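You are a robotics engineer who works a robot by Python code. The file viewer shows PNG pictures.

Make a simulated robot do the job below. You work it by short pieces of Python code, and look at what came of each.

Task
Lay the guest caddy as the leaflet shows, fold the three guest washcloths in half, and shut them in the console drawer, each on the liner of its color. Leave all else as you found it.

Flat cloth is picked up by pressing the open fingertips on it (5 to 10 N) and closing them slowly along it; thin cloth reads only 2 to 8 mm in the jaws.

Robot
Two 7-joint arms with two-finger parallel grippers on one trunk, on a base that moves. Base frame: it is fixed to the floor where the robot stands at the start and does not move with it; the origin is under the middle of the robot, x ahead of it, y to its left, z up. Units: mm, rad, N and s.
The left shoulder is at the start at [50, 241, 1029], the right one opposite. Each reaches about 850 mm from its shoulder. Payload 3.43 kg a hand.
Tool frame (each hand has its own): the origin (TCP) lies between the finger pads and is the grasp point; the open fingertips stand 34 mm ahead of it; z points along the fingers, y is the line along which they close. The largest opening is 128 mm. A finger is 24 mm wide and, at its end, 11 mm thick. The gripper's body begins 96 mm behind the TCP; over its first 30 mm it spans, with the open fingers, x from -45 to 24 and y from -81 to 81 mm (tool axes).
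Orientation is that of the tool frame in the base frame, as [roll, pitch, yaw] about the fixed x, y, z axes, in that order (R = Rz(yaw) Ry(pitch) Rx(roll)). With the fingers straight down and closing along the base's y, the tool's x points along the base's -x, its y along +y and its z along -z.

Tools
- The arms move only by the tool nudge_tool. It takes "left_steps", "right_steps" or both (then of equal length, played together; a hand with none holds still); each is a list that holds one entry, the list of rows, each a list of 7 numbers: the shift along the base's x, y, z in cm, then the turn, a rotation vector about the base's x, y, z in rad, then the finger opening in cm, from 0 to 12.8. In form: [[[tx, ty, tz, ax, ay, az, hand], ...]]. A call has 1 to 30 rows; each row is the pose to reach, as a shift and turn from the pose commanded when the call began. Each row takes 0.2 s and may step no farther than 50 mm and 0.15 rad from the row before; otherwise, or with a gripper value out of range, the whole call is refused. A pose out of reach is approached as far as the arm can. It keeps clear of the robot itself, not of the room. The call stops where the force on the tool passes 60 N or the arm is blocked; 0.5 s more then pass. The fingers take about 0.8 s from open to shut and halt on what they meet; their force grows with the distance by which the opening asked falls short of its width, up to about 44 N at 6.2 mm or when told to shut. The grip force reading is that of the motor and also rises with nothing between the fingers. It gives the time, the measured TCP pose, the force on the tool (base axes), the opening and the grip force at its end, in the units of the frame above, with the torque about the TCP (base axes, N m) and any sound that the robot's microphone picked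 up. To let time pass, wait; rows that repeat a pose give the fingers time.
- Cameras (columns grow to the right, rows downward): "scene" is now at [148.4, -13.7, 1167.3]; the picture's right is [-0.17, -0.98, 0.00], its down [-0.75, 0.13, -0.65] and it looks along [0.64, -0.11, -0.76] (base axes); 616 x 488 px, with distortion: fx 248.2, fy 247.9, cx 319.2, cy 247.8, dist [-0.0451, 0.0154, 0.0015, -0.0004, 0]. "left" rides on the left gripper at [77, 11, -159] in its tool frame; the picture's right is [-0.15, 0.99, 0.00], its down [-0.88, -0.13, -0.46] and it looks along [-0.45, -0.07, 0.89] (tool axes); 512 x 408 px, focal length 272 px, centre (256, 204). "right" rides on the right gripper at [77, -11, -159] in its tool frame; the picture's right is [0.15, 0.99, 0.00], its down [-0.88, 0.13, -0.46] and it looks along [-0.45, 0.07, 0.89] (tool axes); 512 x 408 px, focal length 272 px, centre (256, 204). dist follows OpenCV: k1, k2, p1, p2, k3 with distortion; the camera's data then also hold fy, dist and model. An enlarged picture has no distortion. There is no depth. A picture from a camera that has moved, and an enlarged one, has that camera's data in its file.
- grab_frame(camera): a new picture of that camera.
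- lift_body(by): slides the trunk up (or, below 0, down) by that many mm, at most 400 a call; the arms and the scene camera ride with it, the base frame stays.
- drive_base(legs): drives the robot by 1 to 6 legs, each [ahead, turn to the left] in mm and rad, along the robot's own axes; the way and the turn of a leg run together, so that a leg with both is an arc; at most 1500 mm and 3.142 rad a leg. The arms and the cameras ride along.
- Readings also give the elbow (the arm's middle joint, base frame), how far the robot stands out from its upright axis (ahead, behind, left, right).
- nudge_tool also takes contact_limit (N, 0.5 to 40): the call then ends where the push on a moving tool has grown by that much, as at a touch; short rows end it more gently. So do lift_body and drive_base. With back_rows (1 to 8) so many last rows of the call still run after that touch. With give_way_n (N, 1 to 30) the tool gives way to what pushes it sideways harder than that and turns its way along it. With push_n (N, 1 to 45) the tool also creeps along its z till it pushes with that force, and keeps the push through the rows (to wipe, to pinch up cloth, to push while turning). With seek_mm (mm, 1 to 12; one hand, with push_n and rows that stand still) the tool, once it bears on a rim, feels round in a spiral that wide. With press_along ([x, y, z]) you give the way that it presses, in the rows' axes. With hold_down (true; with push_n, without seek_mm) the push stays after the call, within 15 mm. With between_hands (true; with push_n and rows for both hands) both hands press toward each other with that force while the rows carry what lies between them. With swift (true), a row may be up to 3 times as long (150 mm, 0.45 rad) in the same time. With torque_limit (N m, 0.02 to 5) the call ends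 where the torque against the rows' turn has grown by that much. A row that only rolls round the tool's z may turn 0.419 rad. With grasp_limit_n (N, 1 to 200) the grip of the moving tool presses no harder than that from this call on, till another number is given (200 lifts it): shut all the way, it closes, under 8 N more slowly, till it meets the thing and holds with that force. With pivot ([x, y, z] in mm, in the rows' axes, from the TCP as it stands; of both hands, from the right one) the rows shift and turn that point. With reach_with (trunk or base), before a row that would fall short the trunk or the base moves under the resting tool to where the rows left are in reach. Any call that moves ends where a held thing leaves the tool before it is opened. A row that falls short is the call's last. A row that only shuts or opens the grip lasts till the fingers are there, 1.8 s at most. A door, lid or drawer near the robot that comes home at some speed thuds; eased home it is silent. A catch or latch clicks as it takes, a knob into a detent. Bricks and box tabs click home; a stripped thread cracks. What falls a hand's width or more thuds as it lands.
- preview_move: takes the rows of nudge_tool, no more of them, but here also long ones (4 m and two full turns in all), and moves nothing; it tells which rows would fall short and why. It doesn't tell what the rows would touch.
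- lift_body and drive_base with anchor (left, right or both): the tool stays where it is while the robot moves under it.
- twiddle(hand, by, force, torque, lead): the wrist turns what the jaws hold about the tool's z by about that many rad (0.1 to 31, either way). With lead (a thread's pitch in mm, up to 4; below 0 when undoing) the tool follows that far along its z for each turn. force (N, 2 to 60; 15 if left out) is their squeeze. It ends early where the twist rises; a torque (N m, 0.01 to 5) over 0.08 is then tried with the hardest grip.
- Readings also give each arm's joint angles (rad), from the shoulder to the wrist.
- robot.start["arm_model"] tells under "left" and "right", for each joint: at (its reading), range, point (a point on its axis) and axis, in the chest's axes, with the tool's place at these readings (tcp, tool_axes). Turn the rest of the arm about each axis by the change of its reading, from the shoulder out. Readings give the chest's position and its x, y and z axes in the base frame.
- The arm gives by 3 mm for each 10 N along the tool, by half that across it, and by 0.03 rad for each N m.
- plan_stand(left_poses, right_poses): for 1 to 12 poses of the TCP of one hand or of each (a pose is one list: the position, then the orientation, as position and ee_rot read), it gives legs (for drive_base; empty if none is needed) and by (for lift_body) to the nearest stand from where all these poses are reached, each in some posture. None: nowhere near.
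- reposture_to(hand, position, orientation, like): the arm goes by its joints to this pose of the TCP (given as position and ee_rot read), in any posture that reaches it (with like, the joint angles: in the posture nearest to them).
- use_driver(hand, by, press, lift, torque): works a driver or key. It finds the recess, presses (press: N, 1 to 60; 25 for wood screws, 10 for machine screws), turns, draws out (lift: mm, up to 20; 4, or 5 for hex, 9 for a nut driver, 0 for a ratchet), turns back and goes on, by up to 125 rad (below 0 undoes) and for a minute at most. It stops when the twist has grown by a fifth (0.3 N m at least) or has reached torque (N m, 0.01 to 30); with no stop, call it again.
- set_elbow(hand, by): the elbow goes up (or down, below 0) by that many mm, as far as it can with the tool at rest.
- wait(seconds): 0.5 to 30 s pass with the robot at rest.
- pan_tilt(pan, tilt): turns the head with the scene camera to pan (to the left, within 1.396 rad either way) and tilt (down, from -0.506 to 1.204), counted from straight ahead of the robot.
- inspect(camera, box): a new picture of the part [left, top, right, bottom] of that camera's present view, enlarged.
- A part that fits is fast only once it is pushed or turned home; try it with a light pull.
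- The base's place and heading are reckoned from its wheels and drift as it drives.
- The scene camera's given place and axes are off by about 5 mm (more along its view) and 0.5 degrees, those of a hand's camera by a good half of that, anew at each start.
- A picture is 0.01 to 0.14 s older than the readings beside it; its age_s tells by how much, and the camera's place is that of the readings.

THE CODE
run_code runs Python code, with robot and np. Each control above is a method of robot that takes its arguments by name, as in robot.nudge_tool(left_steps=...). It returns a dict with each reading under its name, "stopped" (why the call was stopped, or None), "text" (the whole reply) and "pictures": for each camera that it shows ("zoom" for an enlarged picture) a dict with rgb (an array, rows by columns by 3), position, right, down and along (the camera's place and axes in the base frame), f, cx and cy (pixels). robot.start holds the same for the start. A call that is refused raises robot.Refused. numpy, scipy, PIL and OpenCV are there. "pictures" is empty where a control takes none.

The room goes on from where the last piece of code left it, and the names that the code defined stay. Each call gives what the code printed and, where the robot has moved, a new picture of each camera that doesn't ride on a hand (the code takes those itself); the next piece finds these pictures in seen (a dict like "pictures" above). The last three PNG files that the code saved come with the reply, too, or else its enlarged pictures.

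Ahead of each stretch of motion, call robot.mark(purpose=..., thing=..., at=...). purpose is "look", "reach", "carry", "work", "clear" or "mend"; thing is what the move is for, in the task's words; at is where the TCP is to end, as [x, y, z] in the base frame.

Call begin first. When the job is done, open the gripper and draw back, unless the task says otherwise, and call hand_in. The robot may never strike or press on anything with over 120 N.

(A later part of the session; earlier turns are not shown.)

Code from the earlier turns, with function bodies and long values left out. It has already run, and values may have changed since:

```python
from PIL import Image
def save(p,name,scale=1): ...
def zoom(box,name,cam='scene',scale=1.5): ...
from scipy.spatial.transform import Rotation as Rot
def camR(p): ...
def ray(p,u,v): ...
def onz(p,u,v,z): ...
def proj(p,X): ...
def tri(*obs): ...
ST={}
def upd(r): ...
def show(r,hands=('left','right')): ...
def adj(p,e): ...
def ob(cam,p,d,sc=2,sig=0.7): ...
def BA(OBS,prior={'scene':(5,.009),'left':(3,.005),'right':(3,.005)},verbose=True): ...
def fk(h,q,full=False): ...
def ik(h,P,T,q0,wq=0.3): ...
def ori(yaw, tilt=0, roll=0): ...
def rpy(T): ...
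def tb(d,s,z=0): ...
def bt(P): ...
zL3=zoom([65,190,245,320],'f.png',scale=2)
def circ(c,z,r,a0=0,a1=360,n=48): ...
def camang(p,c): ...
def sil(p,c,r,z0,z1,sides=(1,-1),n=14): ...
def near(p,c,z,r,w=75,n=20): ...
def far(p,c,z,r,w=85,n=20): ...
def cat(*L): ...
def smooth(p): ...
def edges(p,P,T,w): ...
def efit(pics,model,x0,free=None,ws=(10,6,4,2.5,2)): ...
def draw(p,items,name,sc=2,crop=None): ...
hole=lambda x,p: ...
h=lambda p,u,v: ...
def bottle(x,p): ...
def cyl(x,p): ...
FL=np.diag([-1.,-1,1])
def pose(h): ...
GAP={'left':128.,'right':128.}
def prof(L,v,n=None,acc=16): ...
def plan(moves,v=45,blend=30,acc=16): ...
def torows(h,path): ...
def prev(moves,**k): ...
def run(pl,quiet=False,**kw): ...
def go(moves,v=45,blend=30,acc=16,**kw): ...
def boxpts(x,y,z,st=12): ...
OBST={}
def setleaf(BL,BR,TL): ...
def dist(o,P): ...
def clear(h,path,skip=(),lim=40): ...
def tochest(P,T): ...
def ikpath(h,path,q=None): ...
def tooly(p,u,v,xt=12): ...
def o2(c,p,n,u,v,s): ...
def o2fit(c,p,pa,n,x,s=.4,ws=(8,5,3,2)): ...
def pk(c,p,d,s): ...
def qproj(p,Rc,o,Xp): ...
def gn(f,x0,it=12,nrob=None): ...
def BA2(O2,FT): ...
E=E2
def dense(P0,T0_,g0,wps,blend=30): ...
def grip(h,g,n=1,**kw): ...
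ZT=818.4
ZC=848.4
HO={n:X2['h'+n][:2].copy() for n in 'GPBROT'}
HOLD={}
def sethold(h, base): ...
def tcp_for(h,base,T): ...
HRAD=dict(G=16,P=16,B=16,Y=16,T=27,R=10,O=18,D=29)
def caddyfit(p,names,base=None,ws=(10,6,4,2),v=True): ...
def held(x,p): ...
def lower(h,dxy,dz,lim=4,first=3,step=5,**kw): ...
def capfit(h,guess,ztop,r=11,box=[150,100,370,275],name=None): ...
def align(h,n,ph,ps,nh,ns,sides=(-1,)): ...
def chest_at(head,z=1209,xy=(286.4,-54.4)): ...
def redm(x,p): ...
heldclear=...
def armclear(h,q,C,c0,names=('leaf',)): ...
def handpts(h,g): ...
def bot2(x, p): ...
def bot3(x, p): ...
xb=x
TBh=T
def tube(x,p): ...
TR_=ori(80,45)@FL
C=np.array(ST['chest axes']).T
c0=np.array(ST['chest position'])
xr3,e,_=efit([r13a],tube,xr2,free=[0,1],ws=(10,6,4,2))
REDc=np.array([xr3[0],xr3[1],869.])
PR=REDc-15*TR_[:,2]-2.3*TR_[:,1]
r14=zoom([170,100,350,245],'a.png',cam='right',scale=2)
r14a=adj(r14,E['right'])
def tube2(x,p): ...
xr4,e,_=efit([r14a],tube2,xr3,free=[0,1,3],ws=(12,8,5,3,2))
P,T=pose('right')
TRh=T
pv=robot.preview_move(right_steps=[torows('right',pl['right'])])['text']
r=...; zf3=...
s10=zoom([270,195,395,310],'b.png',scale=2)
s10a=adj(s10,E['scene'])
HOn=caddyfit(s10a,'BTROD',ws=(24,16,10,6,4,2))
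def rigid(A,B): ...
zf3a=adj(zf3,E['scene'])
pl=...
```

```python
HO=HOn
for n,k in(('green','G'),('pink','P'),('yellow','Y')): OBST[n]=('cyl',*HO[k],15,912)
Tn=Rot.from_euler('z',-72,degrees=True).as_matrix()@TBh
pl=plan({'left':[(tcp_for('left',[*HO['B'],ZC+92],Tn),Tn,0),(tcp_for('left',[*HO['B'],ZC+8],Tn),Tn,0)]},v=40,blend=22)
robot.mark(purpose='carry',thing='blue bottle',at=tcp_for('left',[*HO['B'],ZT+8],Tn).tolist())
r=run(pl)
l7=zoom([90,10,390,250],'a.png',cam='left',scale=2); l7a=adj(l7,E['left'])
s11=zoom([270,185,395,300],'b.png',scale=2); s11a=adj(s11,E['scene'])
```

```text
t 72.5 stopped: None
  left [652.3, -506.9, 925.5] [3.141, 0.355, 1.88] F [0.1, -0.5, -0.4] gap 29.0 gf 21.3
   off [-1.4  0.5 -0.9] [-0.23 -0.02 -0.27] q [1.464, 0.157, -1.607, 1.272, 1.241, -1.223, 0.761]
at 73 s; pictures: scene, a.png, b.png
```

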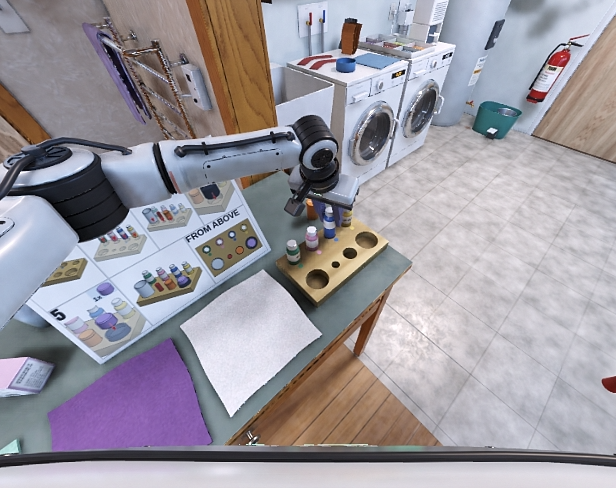

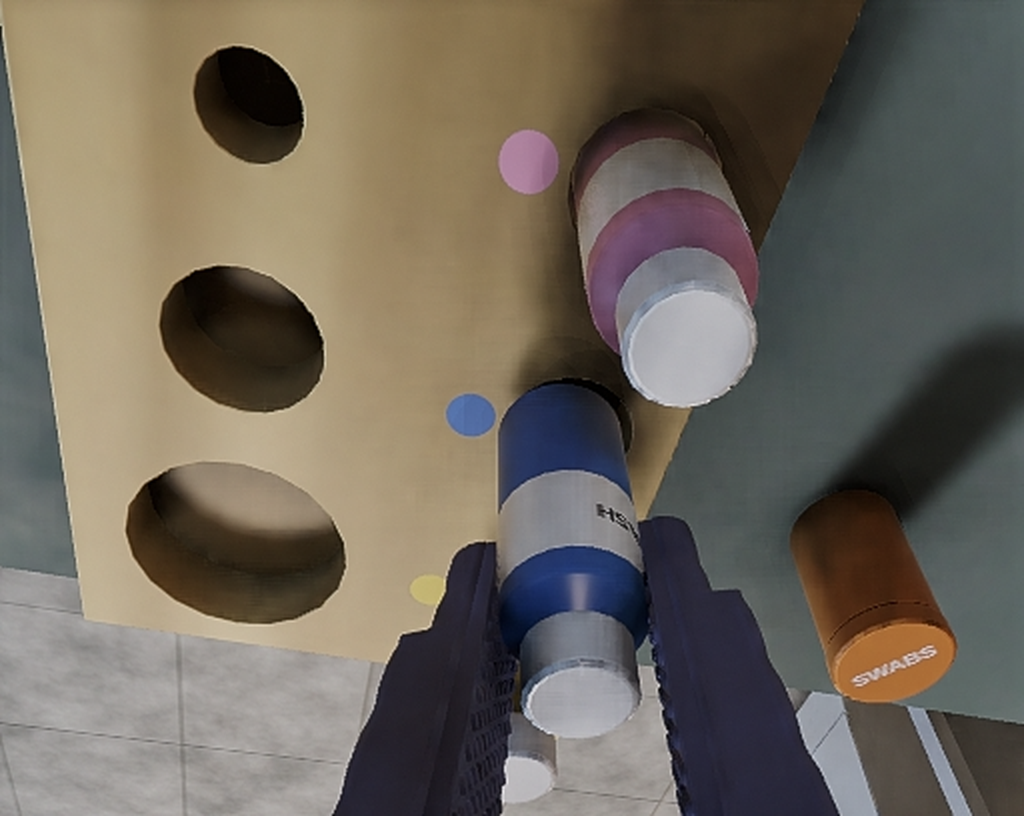

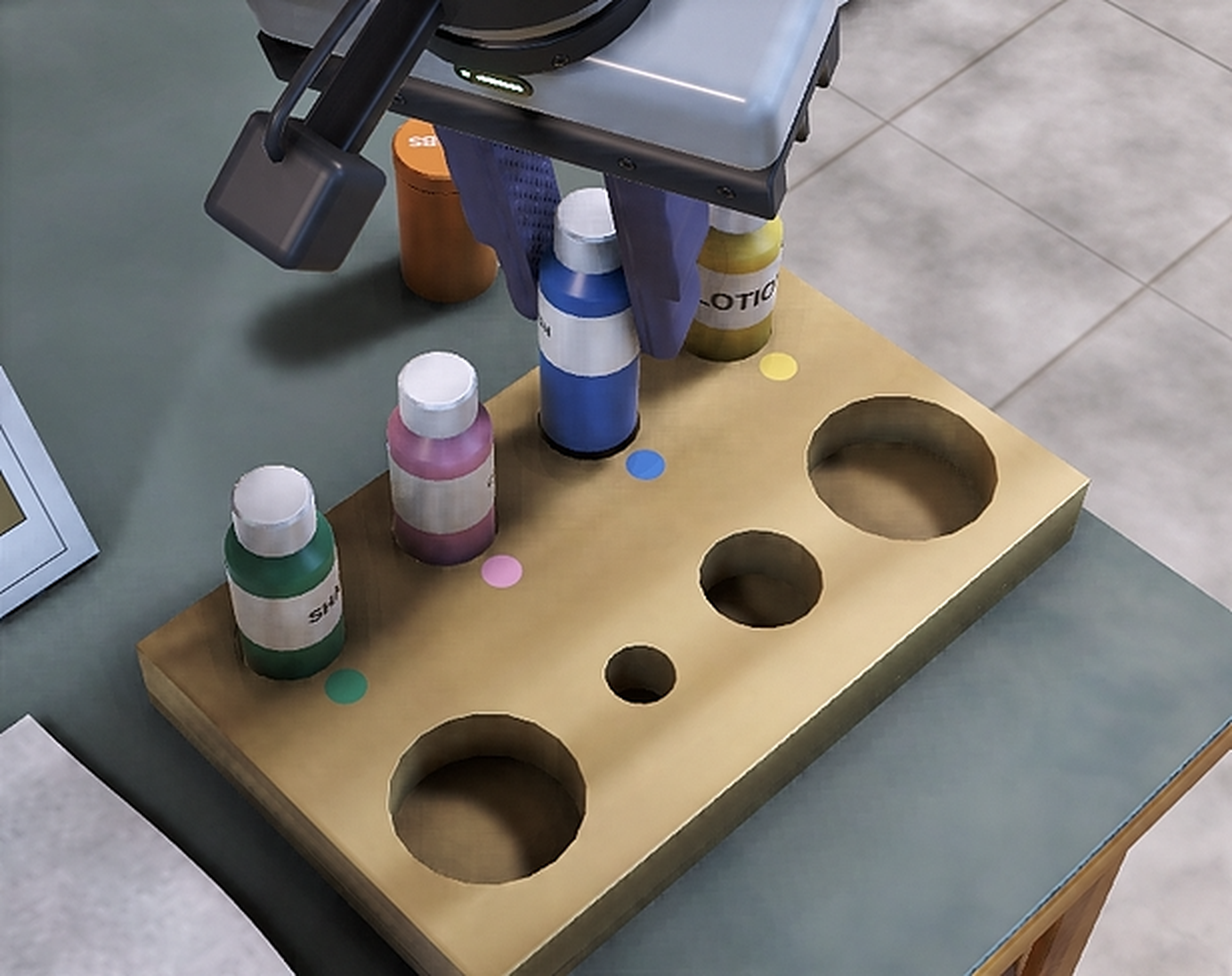

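```python
def register(p,names,ws=(12,8,5,3,2),usescale=True):
    # shift the camera so that the caddy's holes fall on the map HO
    A=[];B=[]
    for n in names:
        y,e,_=efit([p],hole,[*HO[n],ZC,HRAD[n]],free=[0,1,3],ws=ws)
        if abs(y[3]-HRAD[n])<.8: A.append(HO[n]);B.append(y[:2])
        else: print('bad',n,y)
    A=np.array(A);B=np.array(B);a=A-A.mean(0);b=B-B.mean(0); sc=np.sqrt((a*a).sum()/(b*b).sum()) if usescale else 1.
    R,t=rigid(B,A); q=dict(p); o=np.array(p['position']); c=np.r_[B.mean(0),ZC]
    q['position']=R@(c+(o-c)*sc)+t
    for k in('right','down','along'): q[k]=R@np.array(p[k])
    print('  reg: camera moved',(q['position']-o).round(1),'turn',np.degrees(np.arctan2(R[1,0],R[0,0])).round(2),'scale',round(sc,4)); return q
l7r=register(l7a,'ROD'); s11r=register(s11a,'TROD')
P,T=pose('left'); b=P+T@HOLD['left'][0]; print('kin',b,'hole',HO['B'])
def bot4(x,p): return cat(bot3(x,p),sil(p,x,15,x[2]+4,x[2]+30,n=8))
x0=[*b,xb[3],xb[4],xb[5],1.]
for pics,fr in(([l7r],[0,1]),([s11r],[0,1]),([l7r,s11r],[0,1,2])):
    x,e,_=efit(pics,bot4,x0,free=fr,ws=(12,8,5,3,2)); print(x[:3],e,'diff',HO['B']-x[:2])
draw(l7r,[bot4(x,l7r),circ(HO['B'],ZC,16)],'a.png'); draw(s11r,[bot4(x,s11r),circ(HO['B'],ZC,16)],'b.png')
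Image.open('a.png').crop((420,340,720,760)).resize((600,840),Image.BICUBIC).save('a.png');Image.open('b.png').crop((470,160,720,490)).resize((750,990),Image.BICUBIC).save('b.png')
```

```text
reg: camera moved [ 0.8  1.7 -1.4] turn 0.06 scale 0.993
  reg: camera moved [ 0.3 -0.3 -0.6] turn -0.01 scale 0.9988
kin [ 653.393 -509.1    855.509] hole [ 654.827 -509.298]
[ 651.415 -504.734  855.509] 0.2735904506259513 diff [ 3.412 -4.564]
[ 651.381 -504.801  855.509] 0.40615224293631835 diff [ 3.446 -4.497]
[ 651.698 -505.65   854.339] 0.27972997882817496 diff [ 3.129 -3.648]
at 73 s; pictures: a.png, b.png
```

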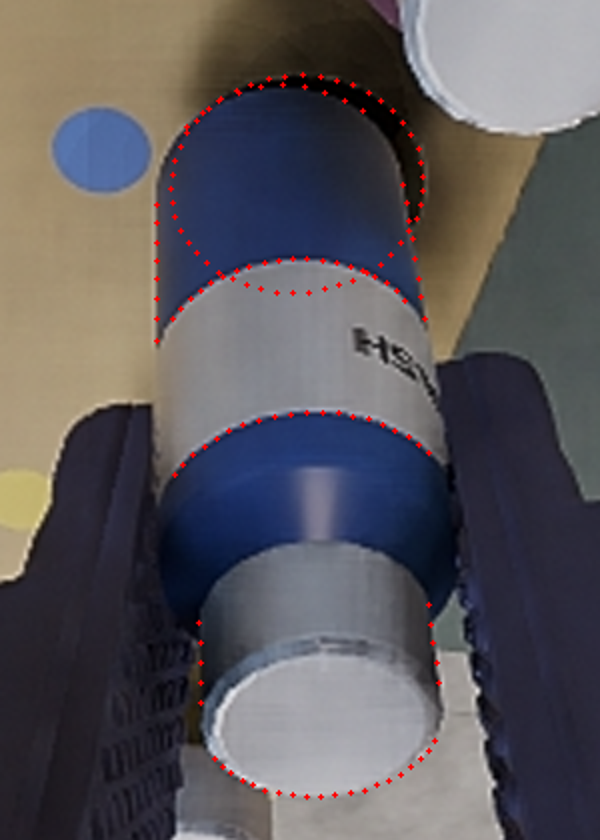

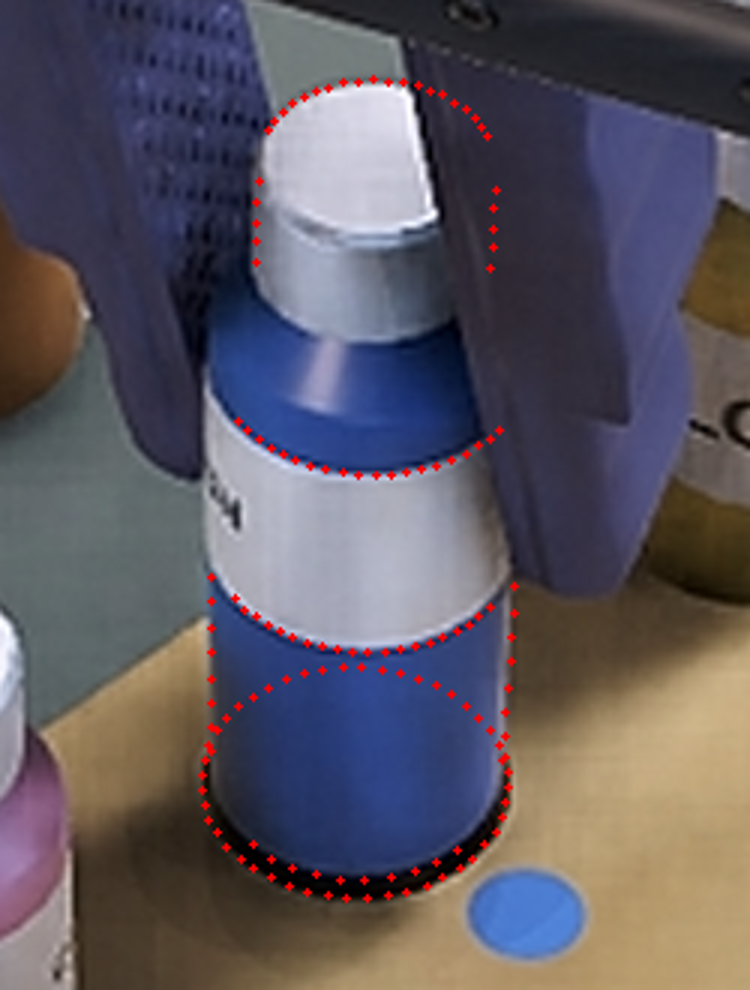

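```python
r=lower('left',(3.3,-4.0),33,first=1.5); P,T=pose('left'); print('bottom',P+T@HOLD['left'][0])
s11=zoom([270,185,395,300],'b.png',scale=1.5)
```

```text
t 74.7 stopped: stopped in row 8 (left hand): the force on the tool changed by as much as was asked; the commanded pose now lies on the row's line, as far along as the tool got
  left [658.1, -512.0, 897.2] [3.14, 0.355, 1.879] F [-0.5, -0.7, 0.6] gap 29.0 gf 21.0
  moved [  5.8  -5.1 -28.3]
bottom [ 659.254 -514.181  827.209]
at 75 s; pictures: scene, b.png
```

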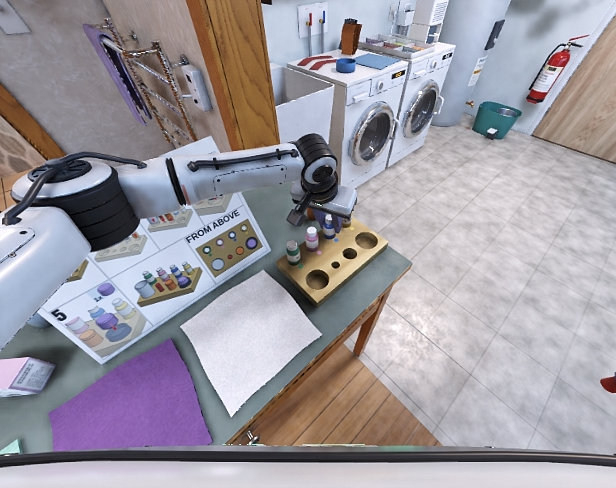

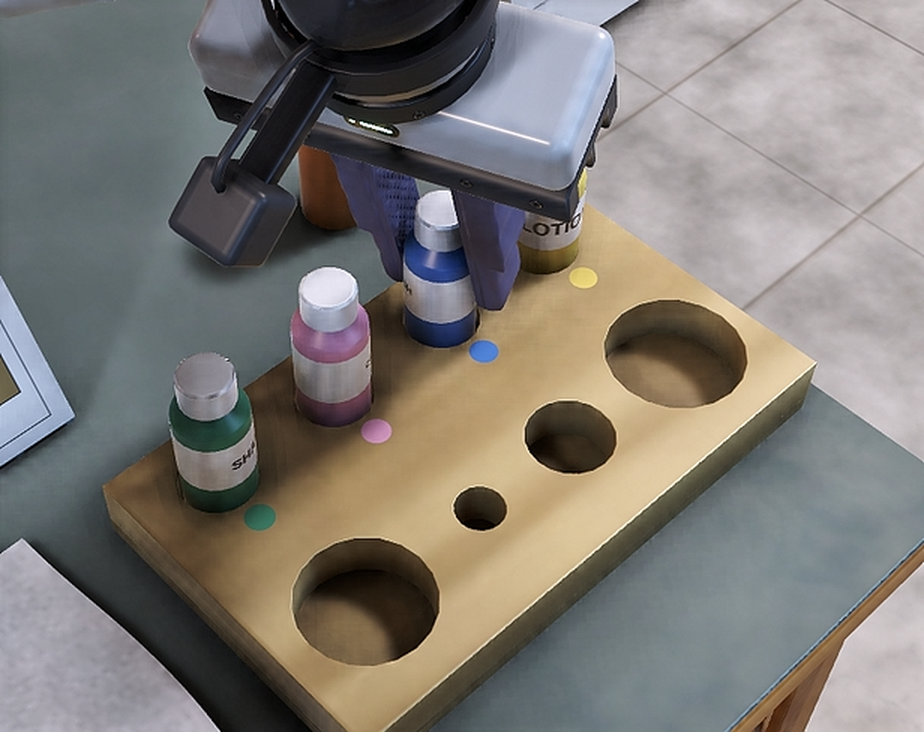

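```python
OBST['blue']=('cyl',*HO['B'],15,912); OBST['tumbler']=('cyl',985,74,26,909); OBST['dish']=('cyl',926,277,28,859); OBST['soap']=('cyl',1021,228,20,846)
bx=np.array([862.2-829.3,94.1-128.7,0]); bx/=np.linalg.norm(bx); by=np.array([-bx[1],bx[0],0])
OBST['box']=('box',np.array([829.3,128.7,818]),np.array([bx,by,[0,0,1]]),np.zeros(3),np.array([48,100,59]))
print(by, onz(adj(zL3,E['scene']),617/2,490/2,877), onz(adj(zL3,E['scene']),727/2,404/2,877))
C=np.array(ST['chest axes']).T; c0=np.array(ST['chest position'])
P,T=pose('left'); GAP['left']=42
for yaw,tilt in((-25,20),(-35,20),(-45,20),(-35,28),(-55,20)):
    TT=ori(yaw,tilt); PT=np.array([985,74,890.])
    pl=plan({'left':[(P+[-3,10,90],T,42),([670,-180,1030],None,68),([780,150,1040],ori((yaw-72)/2+10,20),68),(PT-TT[:,2]*80,TT,68)]},v=47,blend=80)
    full=pl['left']+[(PT-TT[:,2]*k,TT,68) for k in(40,0)]
    qs=ikpath('left',full)
    print(yaw,tilt,len(pl['left']),clear('left',full,('tumbler','blue'),lim=50),min(armclear('left',q,C,c0)[0] for q,e in qs),max(e for q,e in qs).round(1),qs[-1][0].round(2),np.array([q for q,e in qs]).max(0).round(2))
GAP['left']=0
```

```text
[0.725 0.689 0.   ] [904.335 205.529 877.   ] [938.303 171.058 877.   ]
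-25 20 23 {'orange': (46.9, 'fing', 0), 'yellow': (15.2, 'fing', 0), 'pink': (26.6, 'fing', 0), 'leaf': (6.7, 'body', 23)} 45.3 37.5 [ 2.52  2.01 -2.48  1.74  1.12 -1.29  0.32] [ 2.7   2.42 -1.48  2.5   1.62 -1.19  0.99]
-35 20 23 {'orange': (46.9, 'fing', 0), 'yellow': (15.2, 'fing', 0), 'pink': (26.6, 'fing', 0), 'leaf': (11.9, 'body', 23)} 54.8 35.9 [ 2.53  2.02 -2.46  1.7   1.18 -1.29  0.09] [ 2.68  2.42 -1.48  2.5   1.62 -1.19  0.99]
-45 20 23 {'orange': (46.9, 'fing', 0), 'yellow': (15.2, 'fing', 0), 'pink': (26.6, 'fing', 0), 'leaf': (17.5, 'body', 23)} 63.6 34.3 [ 2.54  2.02 -2.45  1.65  1.26 -1.29 -0.14] [ 2.66  2.42 -1.48  2.5   1.63 -1.19  0.99]
-35 28 23 {'orange': (46.9, 'fing', 0), 'yellow': (15.2, 'fing', 0), 'pink': (26.6, 'fing', 0), 'leaf': (18.2, 'body', 23)} 74.8 35.9 [ 2.61  2.22 -2.4   1.78  1.05 -1.28 -0.  ] [ 2.67  2.43 -1.47  2.5   1.62 -1.19  0.99]
-55 20 23 {'orange': (46.9, 'fing', 0), 'yellow': (15.2, 'fing', 0), 'pink': (26.6, 'fing', 0), 'leaf': (23.2, 'body', 24)} 71.5 32.6 [ 2.54  2.   -2.46  1.6   1.34 -1.29 -0.37] [ 2.63  2.42 -1.49  2.5   1.64 -1.19  0.99]
at 75 s; pictures: none, as the robot has not moved
```

```python
GAP['left']=42
for yaw,tilt in((-60,20),(-70,20),(-80,20),(-70,25)):
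    TT=ori(yaw,tilt); PT=np.array([985,74,890.])
    pl=plan({'left':[(P+[-3,10,90],T,42),(tb(250,560,1025),None,68),(tb(275,280,1025),TT,68),(PT-TT[:,2]*80,TT,68)]},v=47,blend=70)
    full=pl['left']+[(PT-TT[:,2]*k,TT,68) for k in(40,0)]
    qs=ikpath('left',full)
    print(yaw,tilt,len(pl['left']),clear('left',full[3:],('tumbler',),lim=60),min(armclear('left',q,C,c0)[0] for q,e in qs),max(e for q,e in qs).round(1),qs[-1][0].round(2),np.array([q for q,e in qs]).max(0).round(2))
TT=ori(-70,20)
Tr=Rot.from_euler('z',12-80,degrees=True).as_matrix()@TRh
PRh=tcp_for('right',[*HO['R'],ZC+8],Tr)
plb=plan({'left':[(P+[-3,10,90],T,42),(tb(250,560,1025),None,68),(tb(275,280,1025),TT,68),(PT-TT[:,2]*80,TT,68)],'right':[(PRh+[-70,-10,55],Tr,0),(PRh+[0,0,22],Tr,0),(PRh,Tr,0)]},v=47,blend=70)
print(len(plb['left']),clear('right',[(a,b,18) for a,b,c in plb['right']]),[round(np.linalg.norm(a[0]-b[0])) for a,b in zip(plb['left'],plb['right'])])
print([(q.round(2),round(e,1)) for q,e in ikpath('right',plb['right'])[::5]])
print(robot.preview_move(**{k+'_steps':[torows(k,p)] for k,p in plb.items()})['text'])
GAP['left']=0
```

```text
-60 20 22 {'pink': (46.9, 'fing', 0), 'blue': (51.9, 'fing', 0), 'green': (53.4, 'fing', 2), 'strutB': (42.2, 'fing', 4), 'leaf': (26.4, 'body', 20)} 75.1 0.0 [ 1.62  1.77 -1.92  1.57  1.73 -0.95 -0.47] [ 1.69  2.3  -1.48  2.43  1.73 -0.95  0.85]
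-70 20 22 {'pink': (46.8, 'fing', 0), 'blue': (52.0, 'fing', 0), 'green': (53.5, 'fing', 2), 'strutB': (42.2, 'fing', 4), 'leaf': (32.4, 'body', 20)} 81.7 0.0 [ 1.62  1.74 -1.92  1.5   1.82 -0.99 -0.72] [ 1.7   2.28 -1.48  2.42  1.82 -0.99  0.85]
-80 20 22 {'pink': (46.7, 'fing', 0), 'blue': (52.3, 'fing', 0), 'green': (53.6, 'fing', 2), 'strutB': (42.4, 'fing', 4), 'leaf': (39.0, 'body', 20), 'box': (59.9, 'fing', 20)} 87.2 0.0 [ 1.61  1.71 -1.92  1.43  1.91 -1.05 -0.96] [ 1.7   2.25 -1.48  2.41  1.91 -1.05  0.85]
-70 25 22 {'pink': (46.8, 'fing', 0), 'blue': (52.0, 'fing', 0), 'green': (53.4, 'fing', 2), 'strutB': (42.2, 'fing', 4), 'leaf': (38.2, 'body', 20)} 97.6 0.0 [ 1.71  1.79 -2.01  1.5   1.88 -0.94 -0.8 ] [ 1.75  2.34 -1.48  2.43  1.88 -0.94  0.85]
22 {'pink': (39.0, 'fing', 20)} [547, 525, 499, 483, 474, 470, 470, 473, 481, 493, 507, 524, 544, 567, 592, 619, 641, 653, 657, 661, 672, 679]
[(array([ 1.13,  2.48, -1.61,  2.27, -0.59,  0.91, -1.58]), np.float64(0.0)), (array([ 0.94,  2.2 , -1.4 ,  2.46, -0.74,  0.55, -1.25]), np.float64(0.0)), (array([ 0.56,  1.71, -0.87,  2.45, -1.5 ,  0.52, -0.32]), np.float64(0.0)), (array([ 0.76,  1.08, -0.9 ,  2.25, -1.87,  0.94, -0.04]), np.float64(0.0)), (array([ 0.81,  0.73, -1.03,  1.98, -2.07,  0.96, -0.02]), np.float64(0.0))]
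every row is in reach
at 75 s; pictures: scene
```

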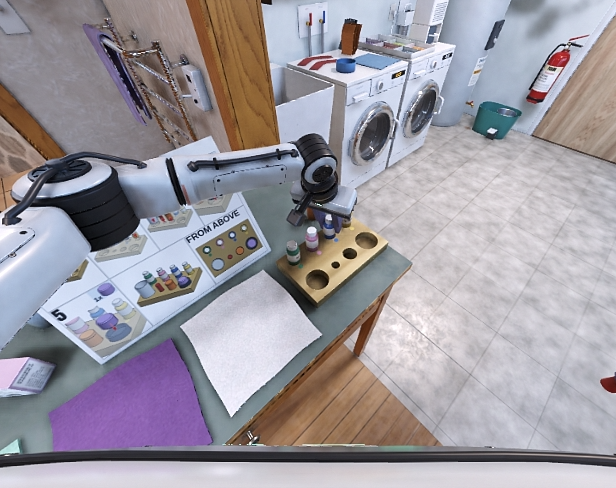

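```python
P,T=pose('left')
robot.mark(purpose='clear',thing='blue bottle',at=(P+[0,0,80]).tolist())
grip('left',42); P,T=pose('left')
plb=plan({'left':[(P+[-3,10,90],T,42),(tb(250,560,1025),None,68),(tb(275,280,1025),TT,68),(PT-TT[:,2]*80,TT,68)],'right':[(PRh+[-70,-10,55],Tr,0),(PRh+[0,0,22],Tr,0),(PRh,Tr,0)]},v=47,blend=70)
print(clear('left',plb['left'][:5]))
robot.mark(purpose='carry',thing='red tube',at=tcp_for('right',[*HO['R'],ZT+8],Tr).tolist())
r=run(plb); print(ST['left_elbow'],ST['right_elbow'])
r15=zoom([130,60,400,275],'a.png',cam='right',scale=2); r15a=adj(r15,E['right'])
s12=zoom([280,205,400,315],'b.png',scale=2); s12a=adj(s12,E['scene'])
l8=zoom([110,30,410,270],'c.png',cam='left',scale=2); l8a=adj(l8,E['left'])
```

```text
t 75.5 stopped: None
  left [658.1, -512.0, 897.2] [3.14, 0.355, 1.879] F [0.7, -0.5, -0.4] gap 41.6 gf 0.0
{'yellow': (15.2, 'fing', 0), 'pink': (26.5, 'fing', 0), 'blue': (3.6, 'fing', 1)}
t 80.4 stopped: None
  left [973.7, 100.3, 964.5] [-3.139, 0.342, 1.923] F [-0.1, -0.1, -0.6] gap 67.9 gf 0.1
  right [572.4, -442.4, 917.5] [3.131, -0.789, 0.216] F [0.3, -0.5, -0.3] gap 16.6 gf 15.3
   off [-1.9  0.6 -0.7] [0.33 0.27 0.13] q [1.623, 1.857, -1.67, 1.567, 1.775, -1.255, -0.698]
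   off [ 1.3  1.  -0.3] [-0.23 -0.28 -0.18] q [0.663, 0.654, -0.866, 1.965, -2.128, 1.059, -0.106]
[681.4, 319.2, 1199.2] [117.5, -496.3, 1012.5]
at 80 s; pictures: scene, a.png, b.png, c.png
```

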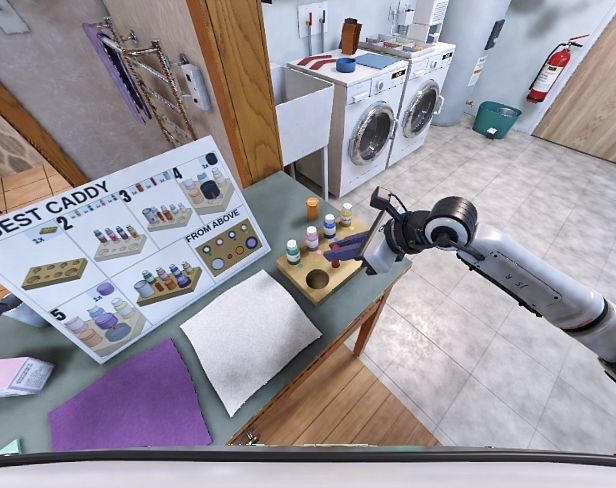

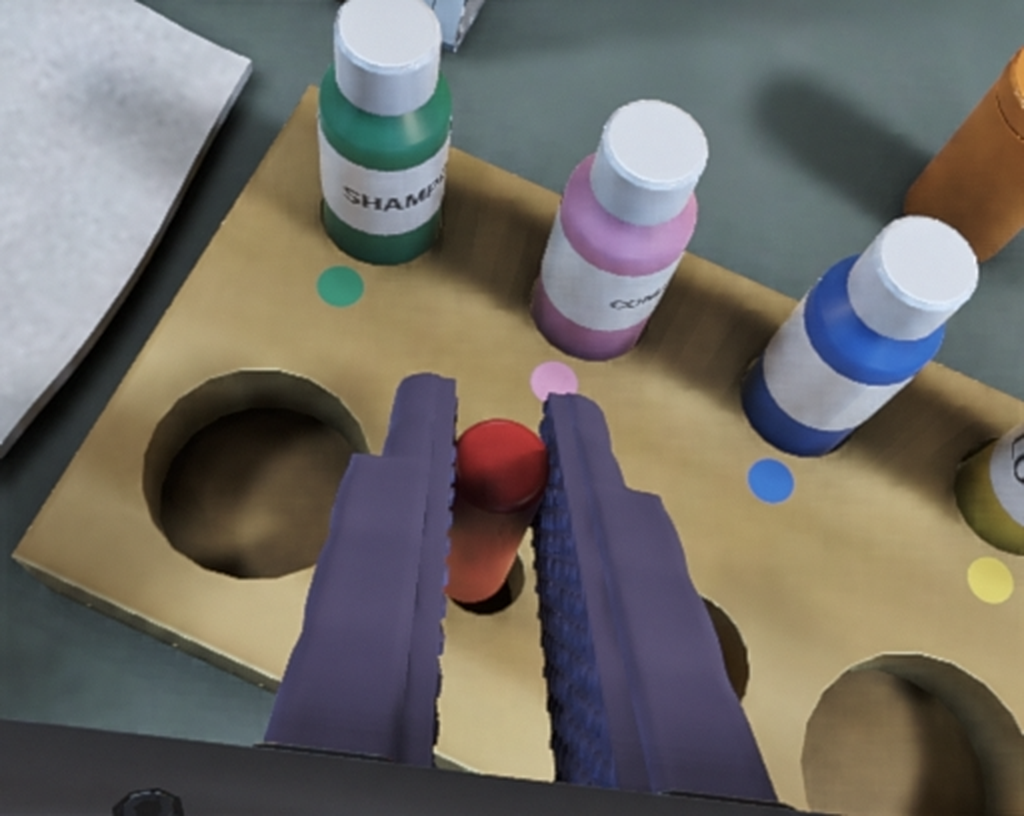

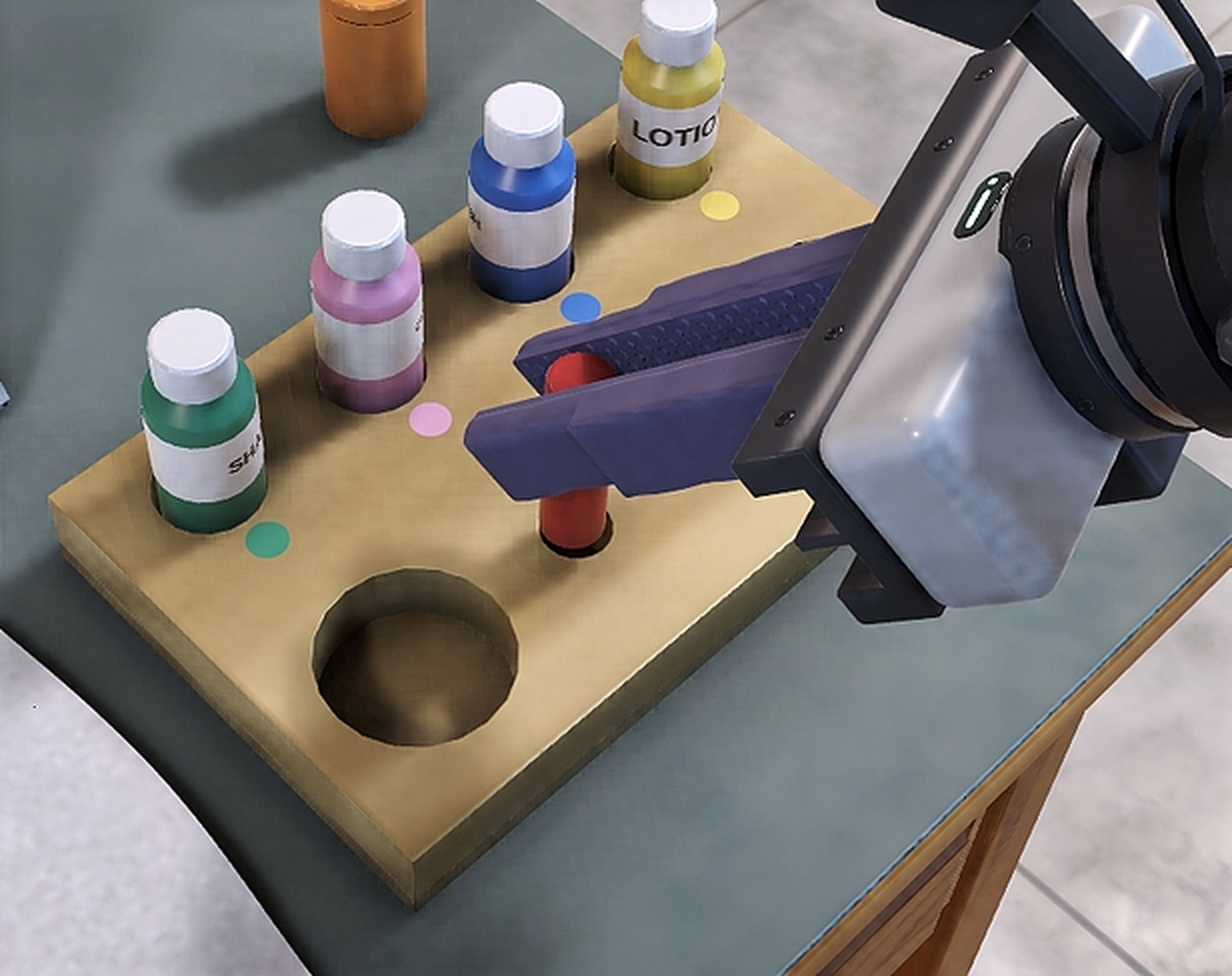

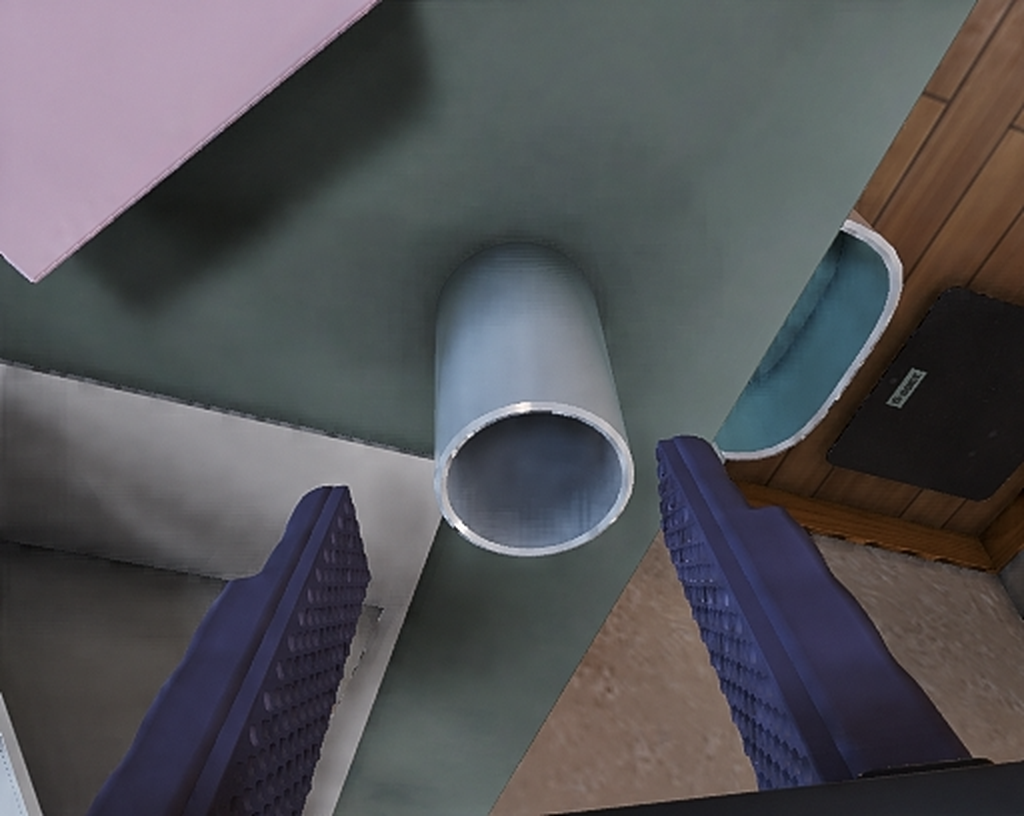

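```python
for n,(u,v) in dict(g=(347,604),p=(502,490),b=(646,384),y=(779,286)).items():
    c=onz(s10a,u/2,v/2,ZC); y,e,_=efit([s10a],hole,[c[0],c[1],ZC,6],free=[0,1,3],ws=(4,3,2)); HO[n]=y[:2]; HRAD[n]=y[3]; print(n,y)
r15r=register(r15a,'Tgby',ws=(8,5,3,2)); s12r=register(s12a,'Tgpby',ws=(8,5,3,2))
P,T=pose('right'); b=P+T@HOLD['right'][0]; print('kin',b,'hole',HO['R'],'axis',T@HOLD['right'][1])
def foot(x,p): 
    if p is r15r: return cat(near(p,x,x[2]+1,x[3]-.3,55,12),sil(p,x,x[3],x[2]+4,x[2]+30,sides=(1,),n=8))
    return cat(near(p,x,x[2]+1,x[3]-.3,60,12),sil(p,x,x[3],x[2]+4,x[2]+16,n=6))
for pics,fr in(([r15r],[0,1]),([s12r],[0,1]),([r15r,s12r],[0,1,2])):
    x,e,_=efit(pics,foot,[*b,8.8],free=fr,ws=(8,5,3,2)); print(x[:3],e,'diff',HO['R']-x[:2])
draw(r15r,[foot(x,r15r),circ(HO['R'],ZC,10),circ(x,x[2]+64,8.6)],'a.png'); draw(s12r,[foot(x,s12r),circ(HO['R'],ZC,10),circ(x,x[2]+64,8.6)],'b.png')
Image.open('a.png').crop((400,390,600,650)).resize((700,910),Image.BICUBIC).save('a.png');Image.open('b.png').crop((480,330,680,590)).resize((700,910),Image.BICUBIC).save('b.png')
```

```text
g [ 642.046 -387.506  848.4      5.935]
p [ 636.035 -447.222  848.4      5.964]
b [ 630.039 -506.982  848.4      5.866]
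y [ 623.96  -566.795  848.4      5.953]
  reg: camera moved [-4.2  1.  -2. ] turn -0.03 scale 0.9916
  reg: camera moved [ 0.1 -0.1 -0.2] turn 0.02 scale 0.9997
kin [ 583.344 -444.927  856.163] hole [ 581.74  -445.668] axis [-0.005  0.004  1.   ]
[ 579.688 -441.881  856.163] 0.19668100053198356 diff [ 2.051 -3.787]
[ 578.068 -439.156  856.163] 0.39225716881624073 diff [ 3.672 -6.512]
[ 580.391 -441.966  851.029] 0.3569696648632472 diff [ 1.349 -3.702]
at 80 s; pictures: a.png, b.png
```

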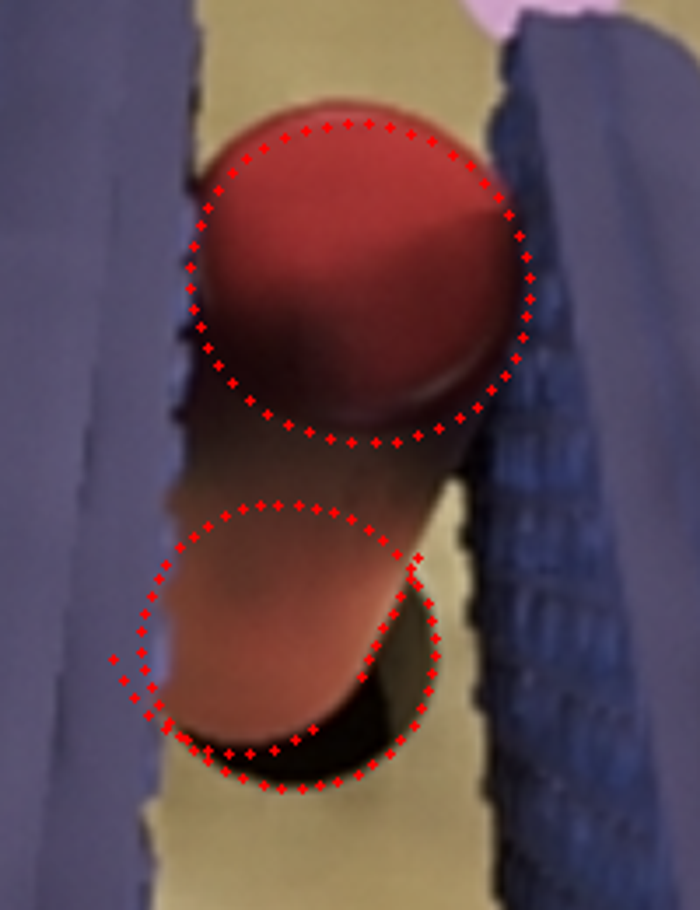

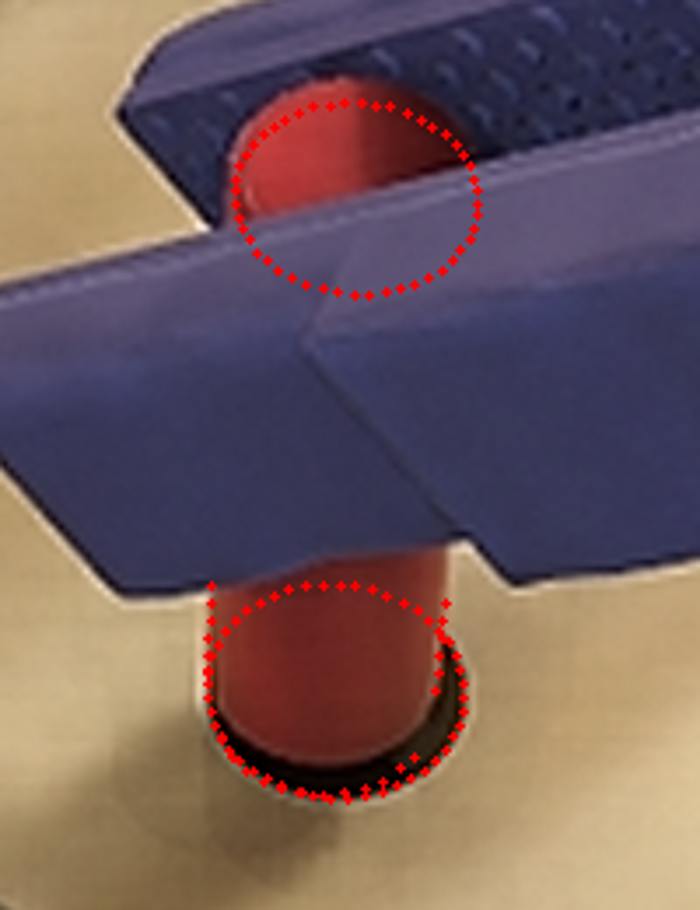

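```python
f0=tri(h(s12r,574.0,522.6),h(r15r,469.4,567.1)); print('foot',f0,'diff',HO['R']-f0[0][:2])
t0=tri(h(s12r,480+349/3.5,330+172/3.5),h(r15r,400+358/3.5,390+262/3.5)); print('top',t0)
x,e,_=efit([r15r,s12r],foot,[f0[0][0],f0[0][1],f0[0][2]-1,8.8],free=[0,1,2],ws=(2,1.5,1.5)); print(x,e,HO['R']-x[:2])
```

```text
foot (array([ 579.8, -442.2,  856.1]), [0.0, 0.0]) diff [ 1.94  -3.468]
top (array([ 580.5, -441.6,  917.7]), [0.3, 0.3])
[ 580.334 -441.998  854.965    8.8  ] 0.23116482450906448 [ 1.406 -3.67 ]
at 80 s; pictures: none, as the robot has not moved
```

```python
r=lower('right',(1.6,-3.6),33,first=1.5); P,T=pose('right'); print('bottom',P+T@HOLD['right'][0])
s12=zoom([280,205,400,315],'b.png',scale=1.5)
```

```text
t 82.5 stopped: stopped in row 8 (right hand): the force on the tool changed by as much as was asked; the commanded pose now lies on the row's line, as far along as the tool got
  right [574.6, -446.6, 889.2] [3.133, -0.788, 0.217] F [0.6, -0.6, 0.3] gap 16.5 gf 16.2
  moved [  2.2  -4.2 -28.3]
bottom [ 585.472 -449.029  827.846]
at 83 s; pictures: scene, b.png
```

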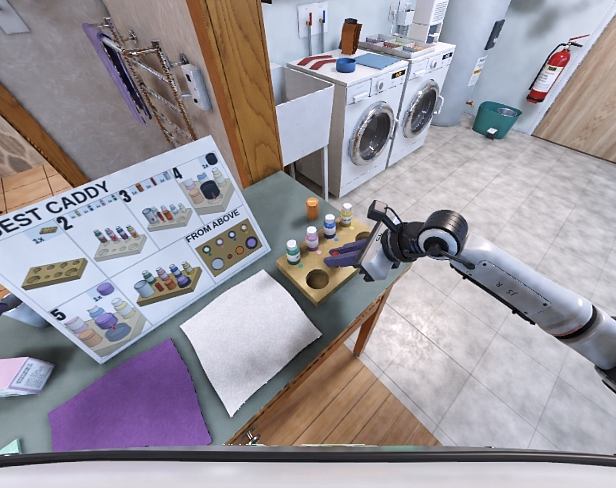

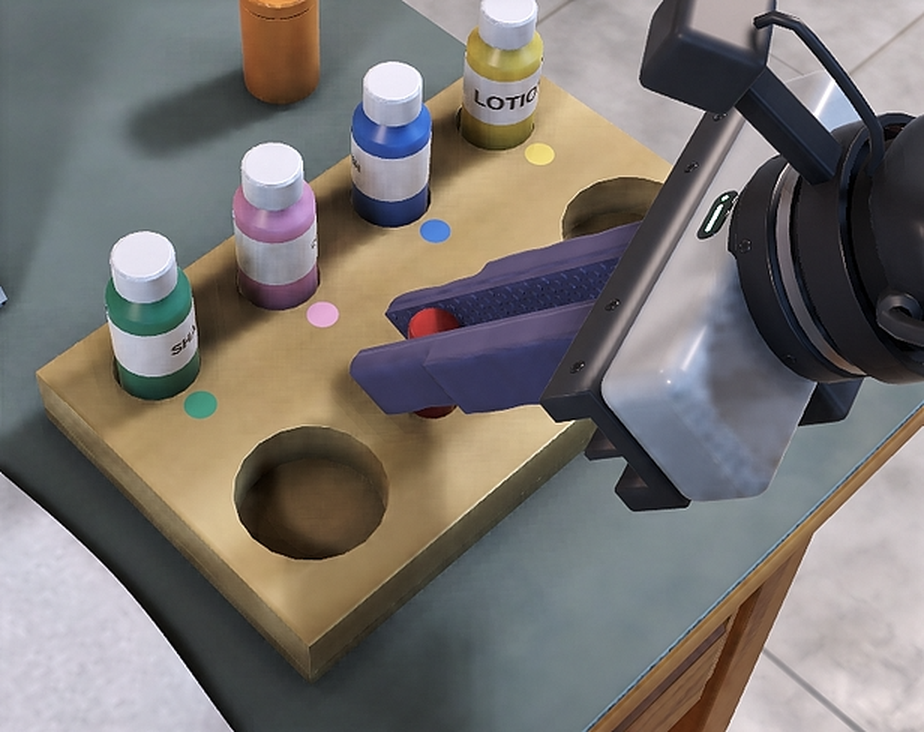

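```python
OBST['red']=('cyl',*HO['R'],9,892)
def cup(x,p): return cat(circ(x,x[4]+x[3]-.3,x[2],n=40),sil(p,x,x[2],x[4]+25,x[4]+x[3]-8),near(p,x,x[4]+1,x[2]-.3,50,8))
c=onz(l8a,534/2,479/2,908); xt,e,_=efit([l8a],cup,[c[0],c[1],26,90,ZT],free=[0,1,2,3],ws=(8,5,3,2)); print('tumbler',xt,e)
xt2,e,_=efit([l8a],cup,[c[0],c[1],26,90,ZT],free=[0,1,2],ws=(8,5,3,2)); print('tumbler',xt2,e); draw(l8a,[cup(xt,l8a)],'a.png')
xo,e,_=efit([s10a],cyl,[752.8,-551.6,17,ZT,60],free=[0,1,2,4],ws=(8,5,3,2)); print('orange',xo,e)
OBST['orange']=('cyl',xo[0],xo[1],17,879)
q0=np.array(ST['right_joint angles'])
for yaw,tilt in((-25,25),(-25,30),(-10,30),(-10,35),(5,35),(-40,25),(-40,30)):
    T=ori(yaw,tilt)@FL; P=np.array([xo[0],xo[1],865])-15*T[:,2]
    q,e=ik('right',*tochest(P,T),q0,1.); q2,e2=ik('right',*tochest(P+[0,0,110],T),q,1.); print(yaw,tilt,q.round(2),round(e,1),q2[3].round(2),clear('right',[(P-k*T[:,2],T,50) for k in(0,30,60)],('orange',)))
for yaw in(-40,-25,-6,20,45,60,75):
    T=ori(yaw,30)@FL; P=np.array([*HO['O'],873])-15*T[:,2]
    q,e=ik('right',*tochest(P,T),q0,1.); print('hole',yaw,q.round(2),round(e,1),clear('right',[(P+[0,0,k],T,44) for k in(0,30)],('orange',)))
```

```text
tumbler [988.999  74.08   25.899  86.24  818.4  ] 0.08148573215679347
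tumbler [987.973  77.074  25.369  90.    818.4  ] 0.12502632238505346
orange [ 753.561 -551.939   16.911  818.4     59.298] 0.19762885971456423
-25 25 [ 1.17 -0.11 -1.01  0.68 -2.39  1.17  0.27] 0.0 0.8 {'yellow': (34.6, 'body', 0), 'blue': (34.9, 'body', 0)}
-25 30 [ 1.09 -0.04 -1.    0.85 -2.48  1.14  0.34] 0.0 0.97 {'yellow': (26.6, 'body', 0), 'pink': (32.1, 'body', 0), 'blue': (26.6, 'body', 0)}
-10 30 [ 1.11 -0.   -0.98  0.8  -2.28  1.1  -0.04] 0.0 0.92 {'yellow': (26.6, 'body', 0), 'pink': (28.6, 'body', 0), 'blue': (26.6, 'body', 0)}
-10 35 [ 1.05  0.06 -0.97  0.93 -2.32  1.03  0.  ] 0.0 1.06 {'yellow': (18.1, 'body', 0), 'blue': (18.1, 'body', 0), 'pink': (19.6, 'body', 0)}
5 35 [ 1.09  0.04 -0.92  0.76 -2.09  1.04 -0.45] 0.0 0.91 {'yellow': (18.1, 'body', 0), 'blue': (18.1, 'body', 0), 'pink': (38.6, 'body', 0)}
-40 25 [ 1.18 -0.17 -1.03  0.63 -2.51  1.21  0.58] 0.0 0.76 {'yellow': (33.5, 'fing', 1), 'blue': (34.6, 'body', 0)}
-40 30 [ 1.1  -0.11 -1.01  0.81 -2.63  1.2   0.65] 0.0 0.93 {'yellow': (29.8, 'fing', 0), 'blue': (26.6, 'body', 0), 'pink': (38.2, 'body', 0)}
hole -40 [ 0.67  0.33 -0.88  1.86 -2.77  1.64  0.8 ] 0.0 {'blue': (34.1, 'fing', 0), 'red': (0.0, 'fing', 0)}
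hole -25 [ 0.7   0.44 -0.89  1.88 -2.58  1.5   0.57] 0.0 {'red': (0.0, 'fing', 0)}
hole -6 [ 0.76  0.54 -0.91  1.82 -2.31  1.34  0.21] 0.0 {'red': (4.9, 'fing', 0)}
hole 20 [ 0.85  0.57 -0.93  1.65 -1.96  1.29 -0.39] 0.0 {'blue': (34.1, 'fing', 1), 'red': (2.2, 'fing', 0)}
hole 45 [ 0.93  0.47 -0.9   1.38 -1.77  1.45 -0.96] 0.0 {'blue': (25.2, 'fing', 1), 'red': (9.9, 'fing', 0)}
hole 60 [ 0.99  0.38 -0.9   1.19 -1.73  1.58 -1.28] 0.0 {'blue': (26.2, 'fing', 1), 'red': (16.8, 'fing', 1)}
hole 75 [ 1.07  0.27 -0.91  0.98 -1.73  1.7  -1.59] 0.0 {'yellow': (35.6, 'fing', 0), 'blue': (24.7, 'fing', 0), 'red': (23.6, 'fing', 0)}
at 83 s; pictures: a.png
```

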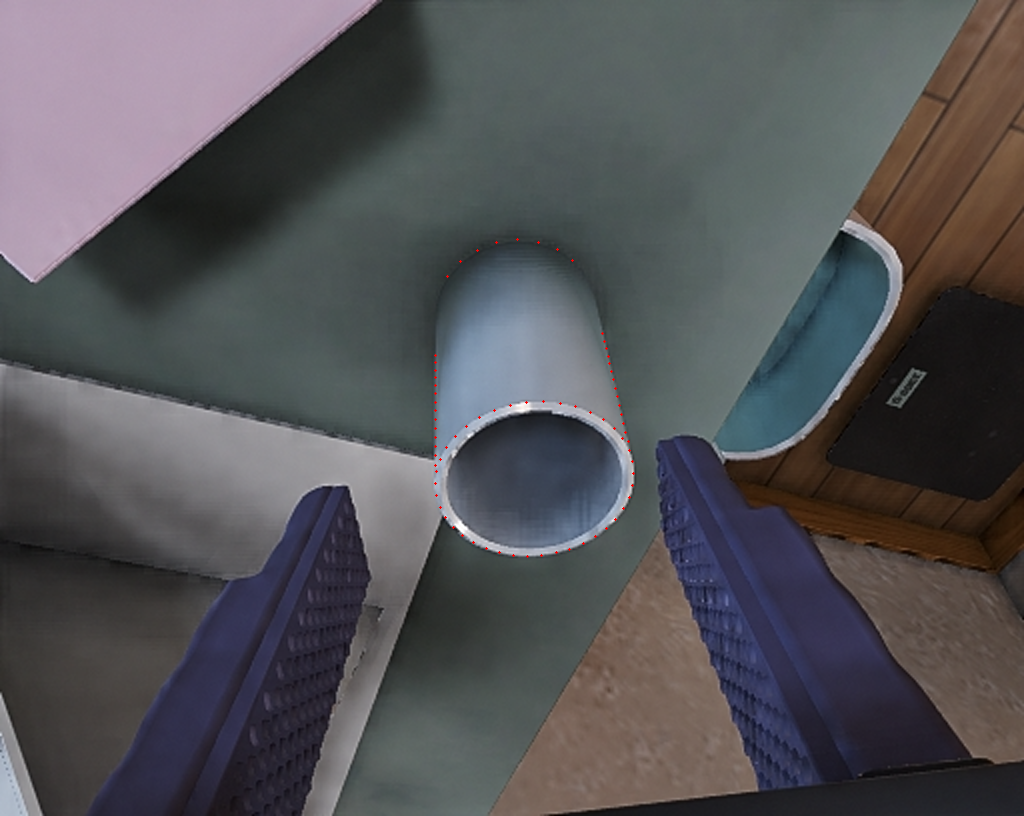

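```python
P,T=pose('right')
robot.mark(purpose='clear',thing='red tube',at=(P+[0,0,60]).tolist())
grip('right',32); P,T=pose('right')
TO=ori(-10,28)@FL; PO=np.array([xo[0],xo[1],865])-15*TO[:,2]-2.3*TO[:,1]
PT=np.array([xt[0],xt[1],888.])-1.2*TT[:,1]
pl=plan({'right':[(P+[-14,-3,75],T,32),([685,-535,985],TO,50),(PO-55*TO[:,2],TO,50)],'left':[(PT,TT,68)]},v=42,blend=35)
print(len(pl['right']),clear('right',pl['right']),clear('left',pl['left'],('tumbler',)))
pv=robot.preview_move(**{k+'_steps':[torows(k,p)] for k,p in pl.items()})['text']; print(pv)
if 'every row' in pv:
    robot.mark(purpose='reach',thing='orange swab tin and tumbler',at=PO.tolist())
    r=run(pl)
    r16=zoom([150,80,370,255],'a.png',cam='right',scale=2); r16a=adj(r16,E['right'])
    l9=zoom([110,50,410,290],'c.png',cam='left',scale=2); l9a=adj(l9,E['left'])
    y,e,_=efit([r16a],hole,[xo[0],xo[1],877.6,17],free=[0,1,3],ws=(10,6,4,2)); print('orange top',y,e); draw(r16a,[hole(y,0)],'a.png')
```

```text
t 83.3 stopped: None
  right [574.7, -446.5, 889.2] [3.133, -0.788, 0.217] F [-0.2, 0.4, -0.3] gap 31.5 gf 0.2
9 {'pink': (31.0, 'fing', 4), 'red': (6.5, 'fing', 0), 'blue': (30.2, 'fing', 4), 'yellow': (33.6, 'fing', 4), 'orange': (20.9, 'fing', 8)} {'leaf': (33.6, 'body', 6)}
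every row is in reach
t 85.6 stopped: None
  right [720.6, -544.4, 926.0] [-3.137, -0.489, -0.175] F [-0.3, 0.1, 0.4] gap 49.7 gf 0.1
  left [988.0, 73.8, 887.3] [3.139, 0.345, 1.925] F [-0.6, -0.3, 0.3] gap 67.9 gf 0.1
   off [-1.  -0.4 -0.8] [ 0.23 -0.06  0.1 ] q [1.148, 0.099, -0.993, 1.026, -2.239, 1.271, 0.066]
   off [ 0.1  0.1 -0.7] [ 0.27 -0.05  0.34] q [1.532, 1.726, -1.852, 1.48, 1.843, -0.983, -0.724]
orange top [ 757.514 -554.38   877.6     17.416] 0.03647331469165131
at 86 s; pictures: scene, c.png, a.png
```

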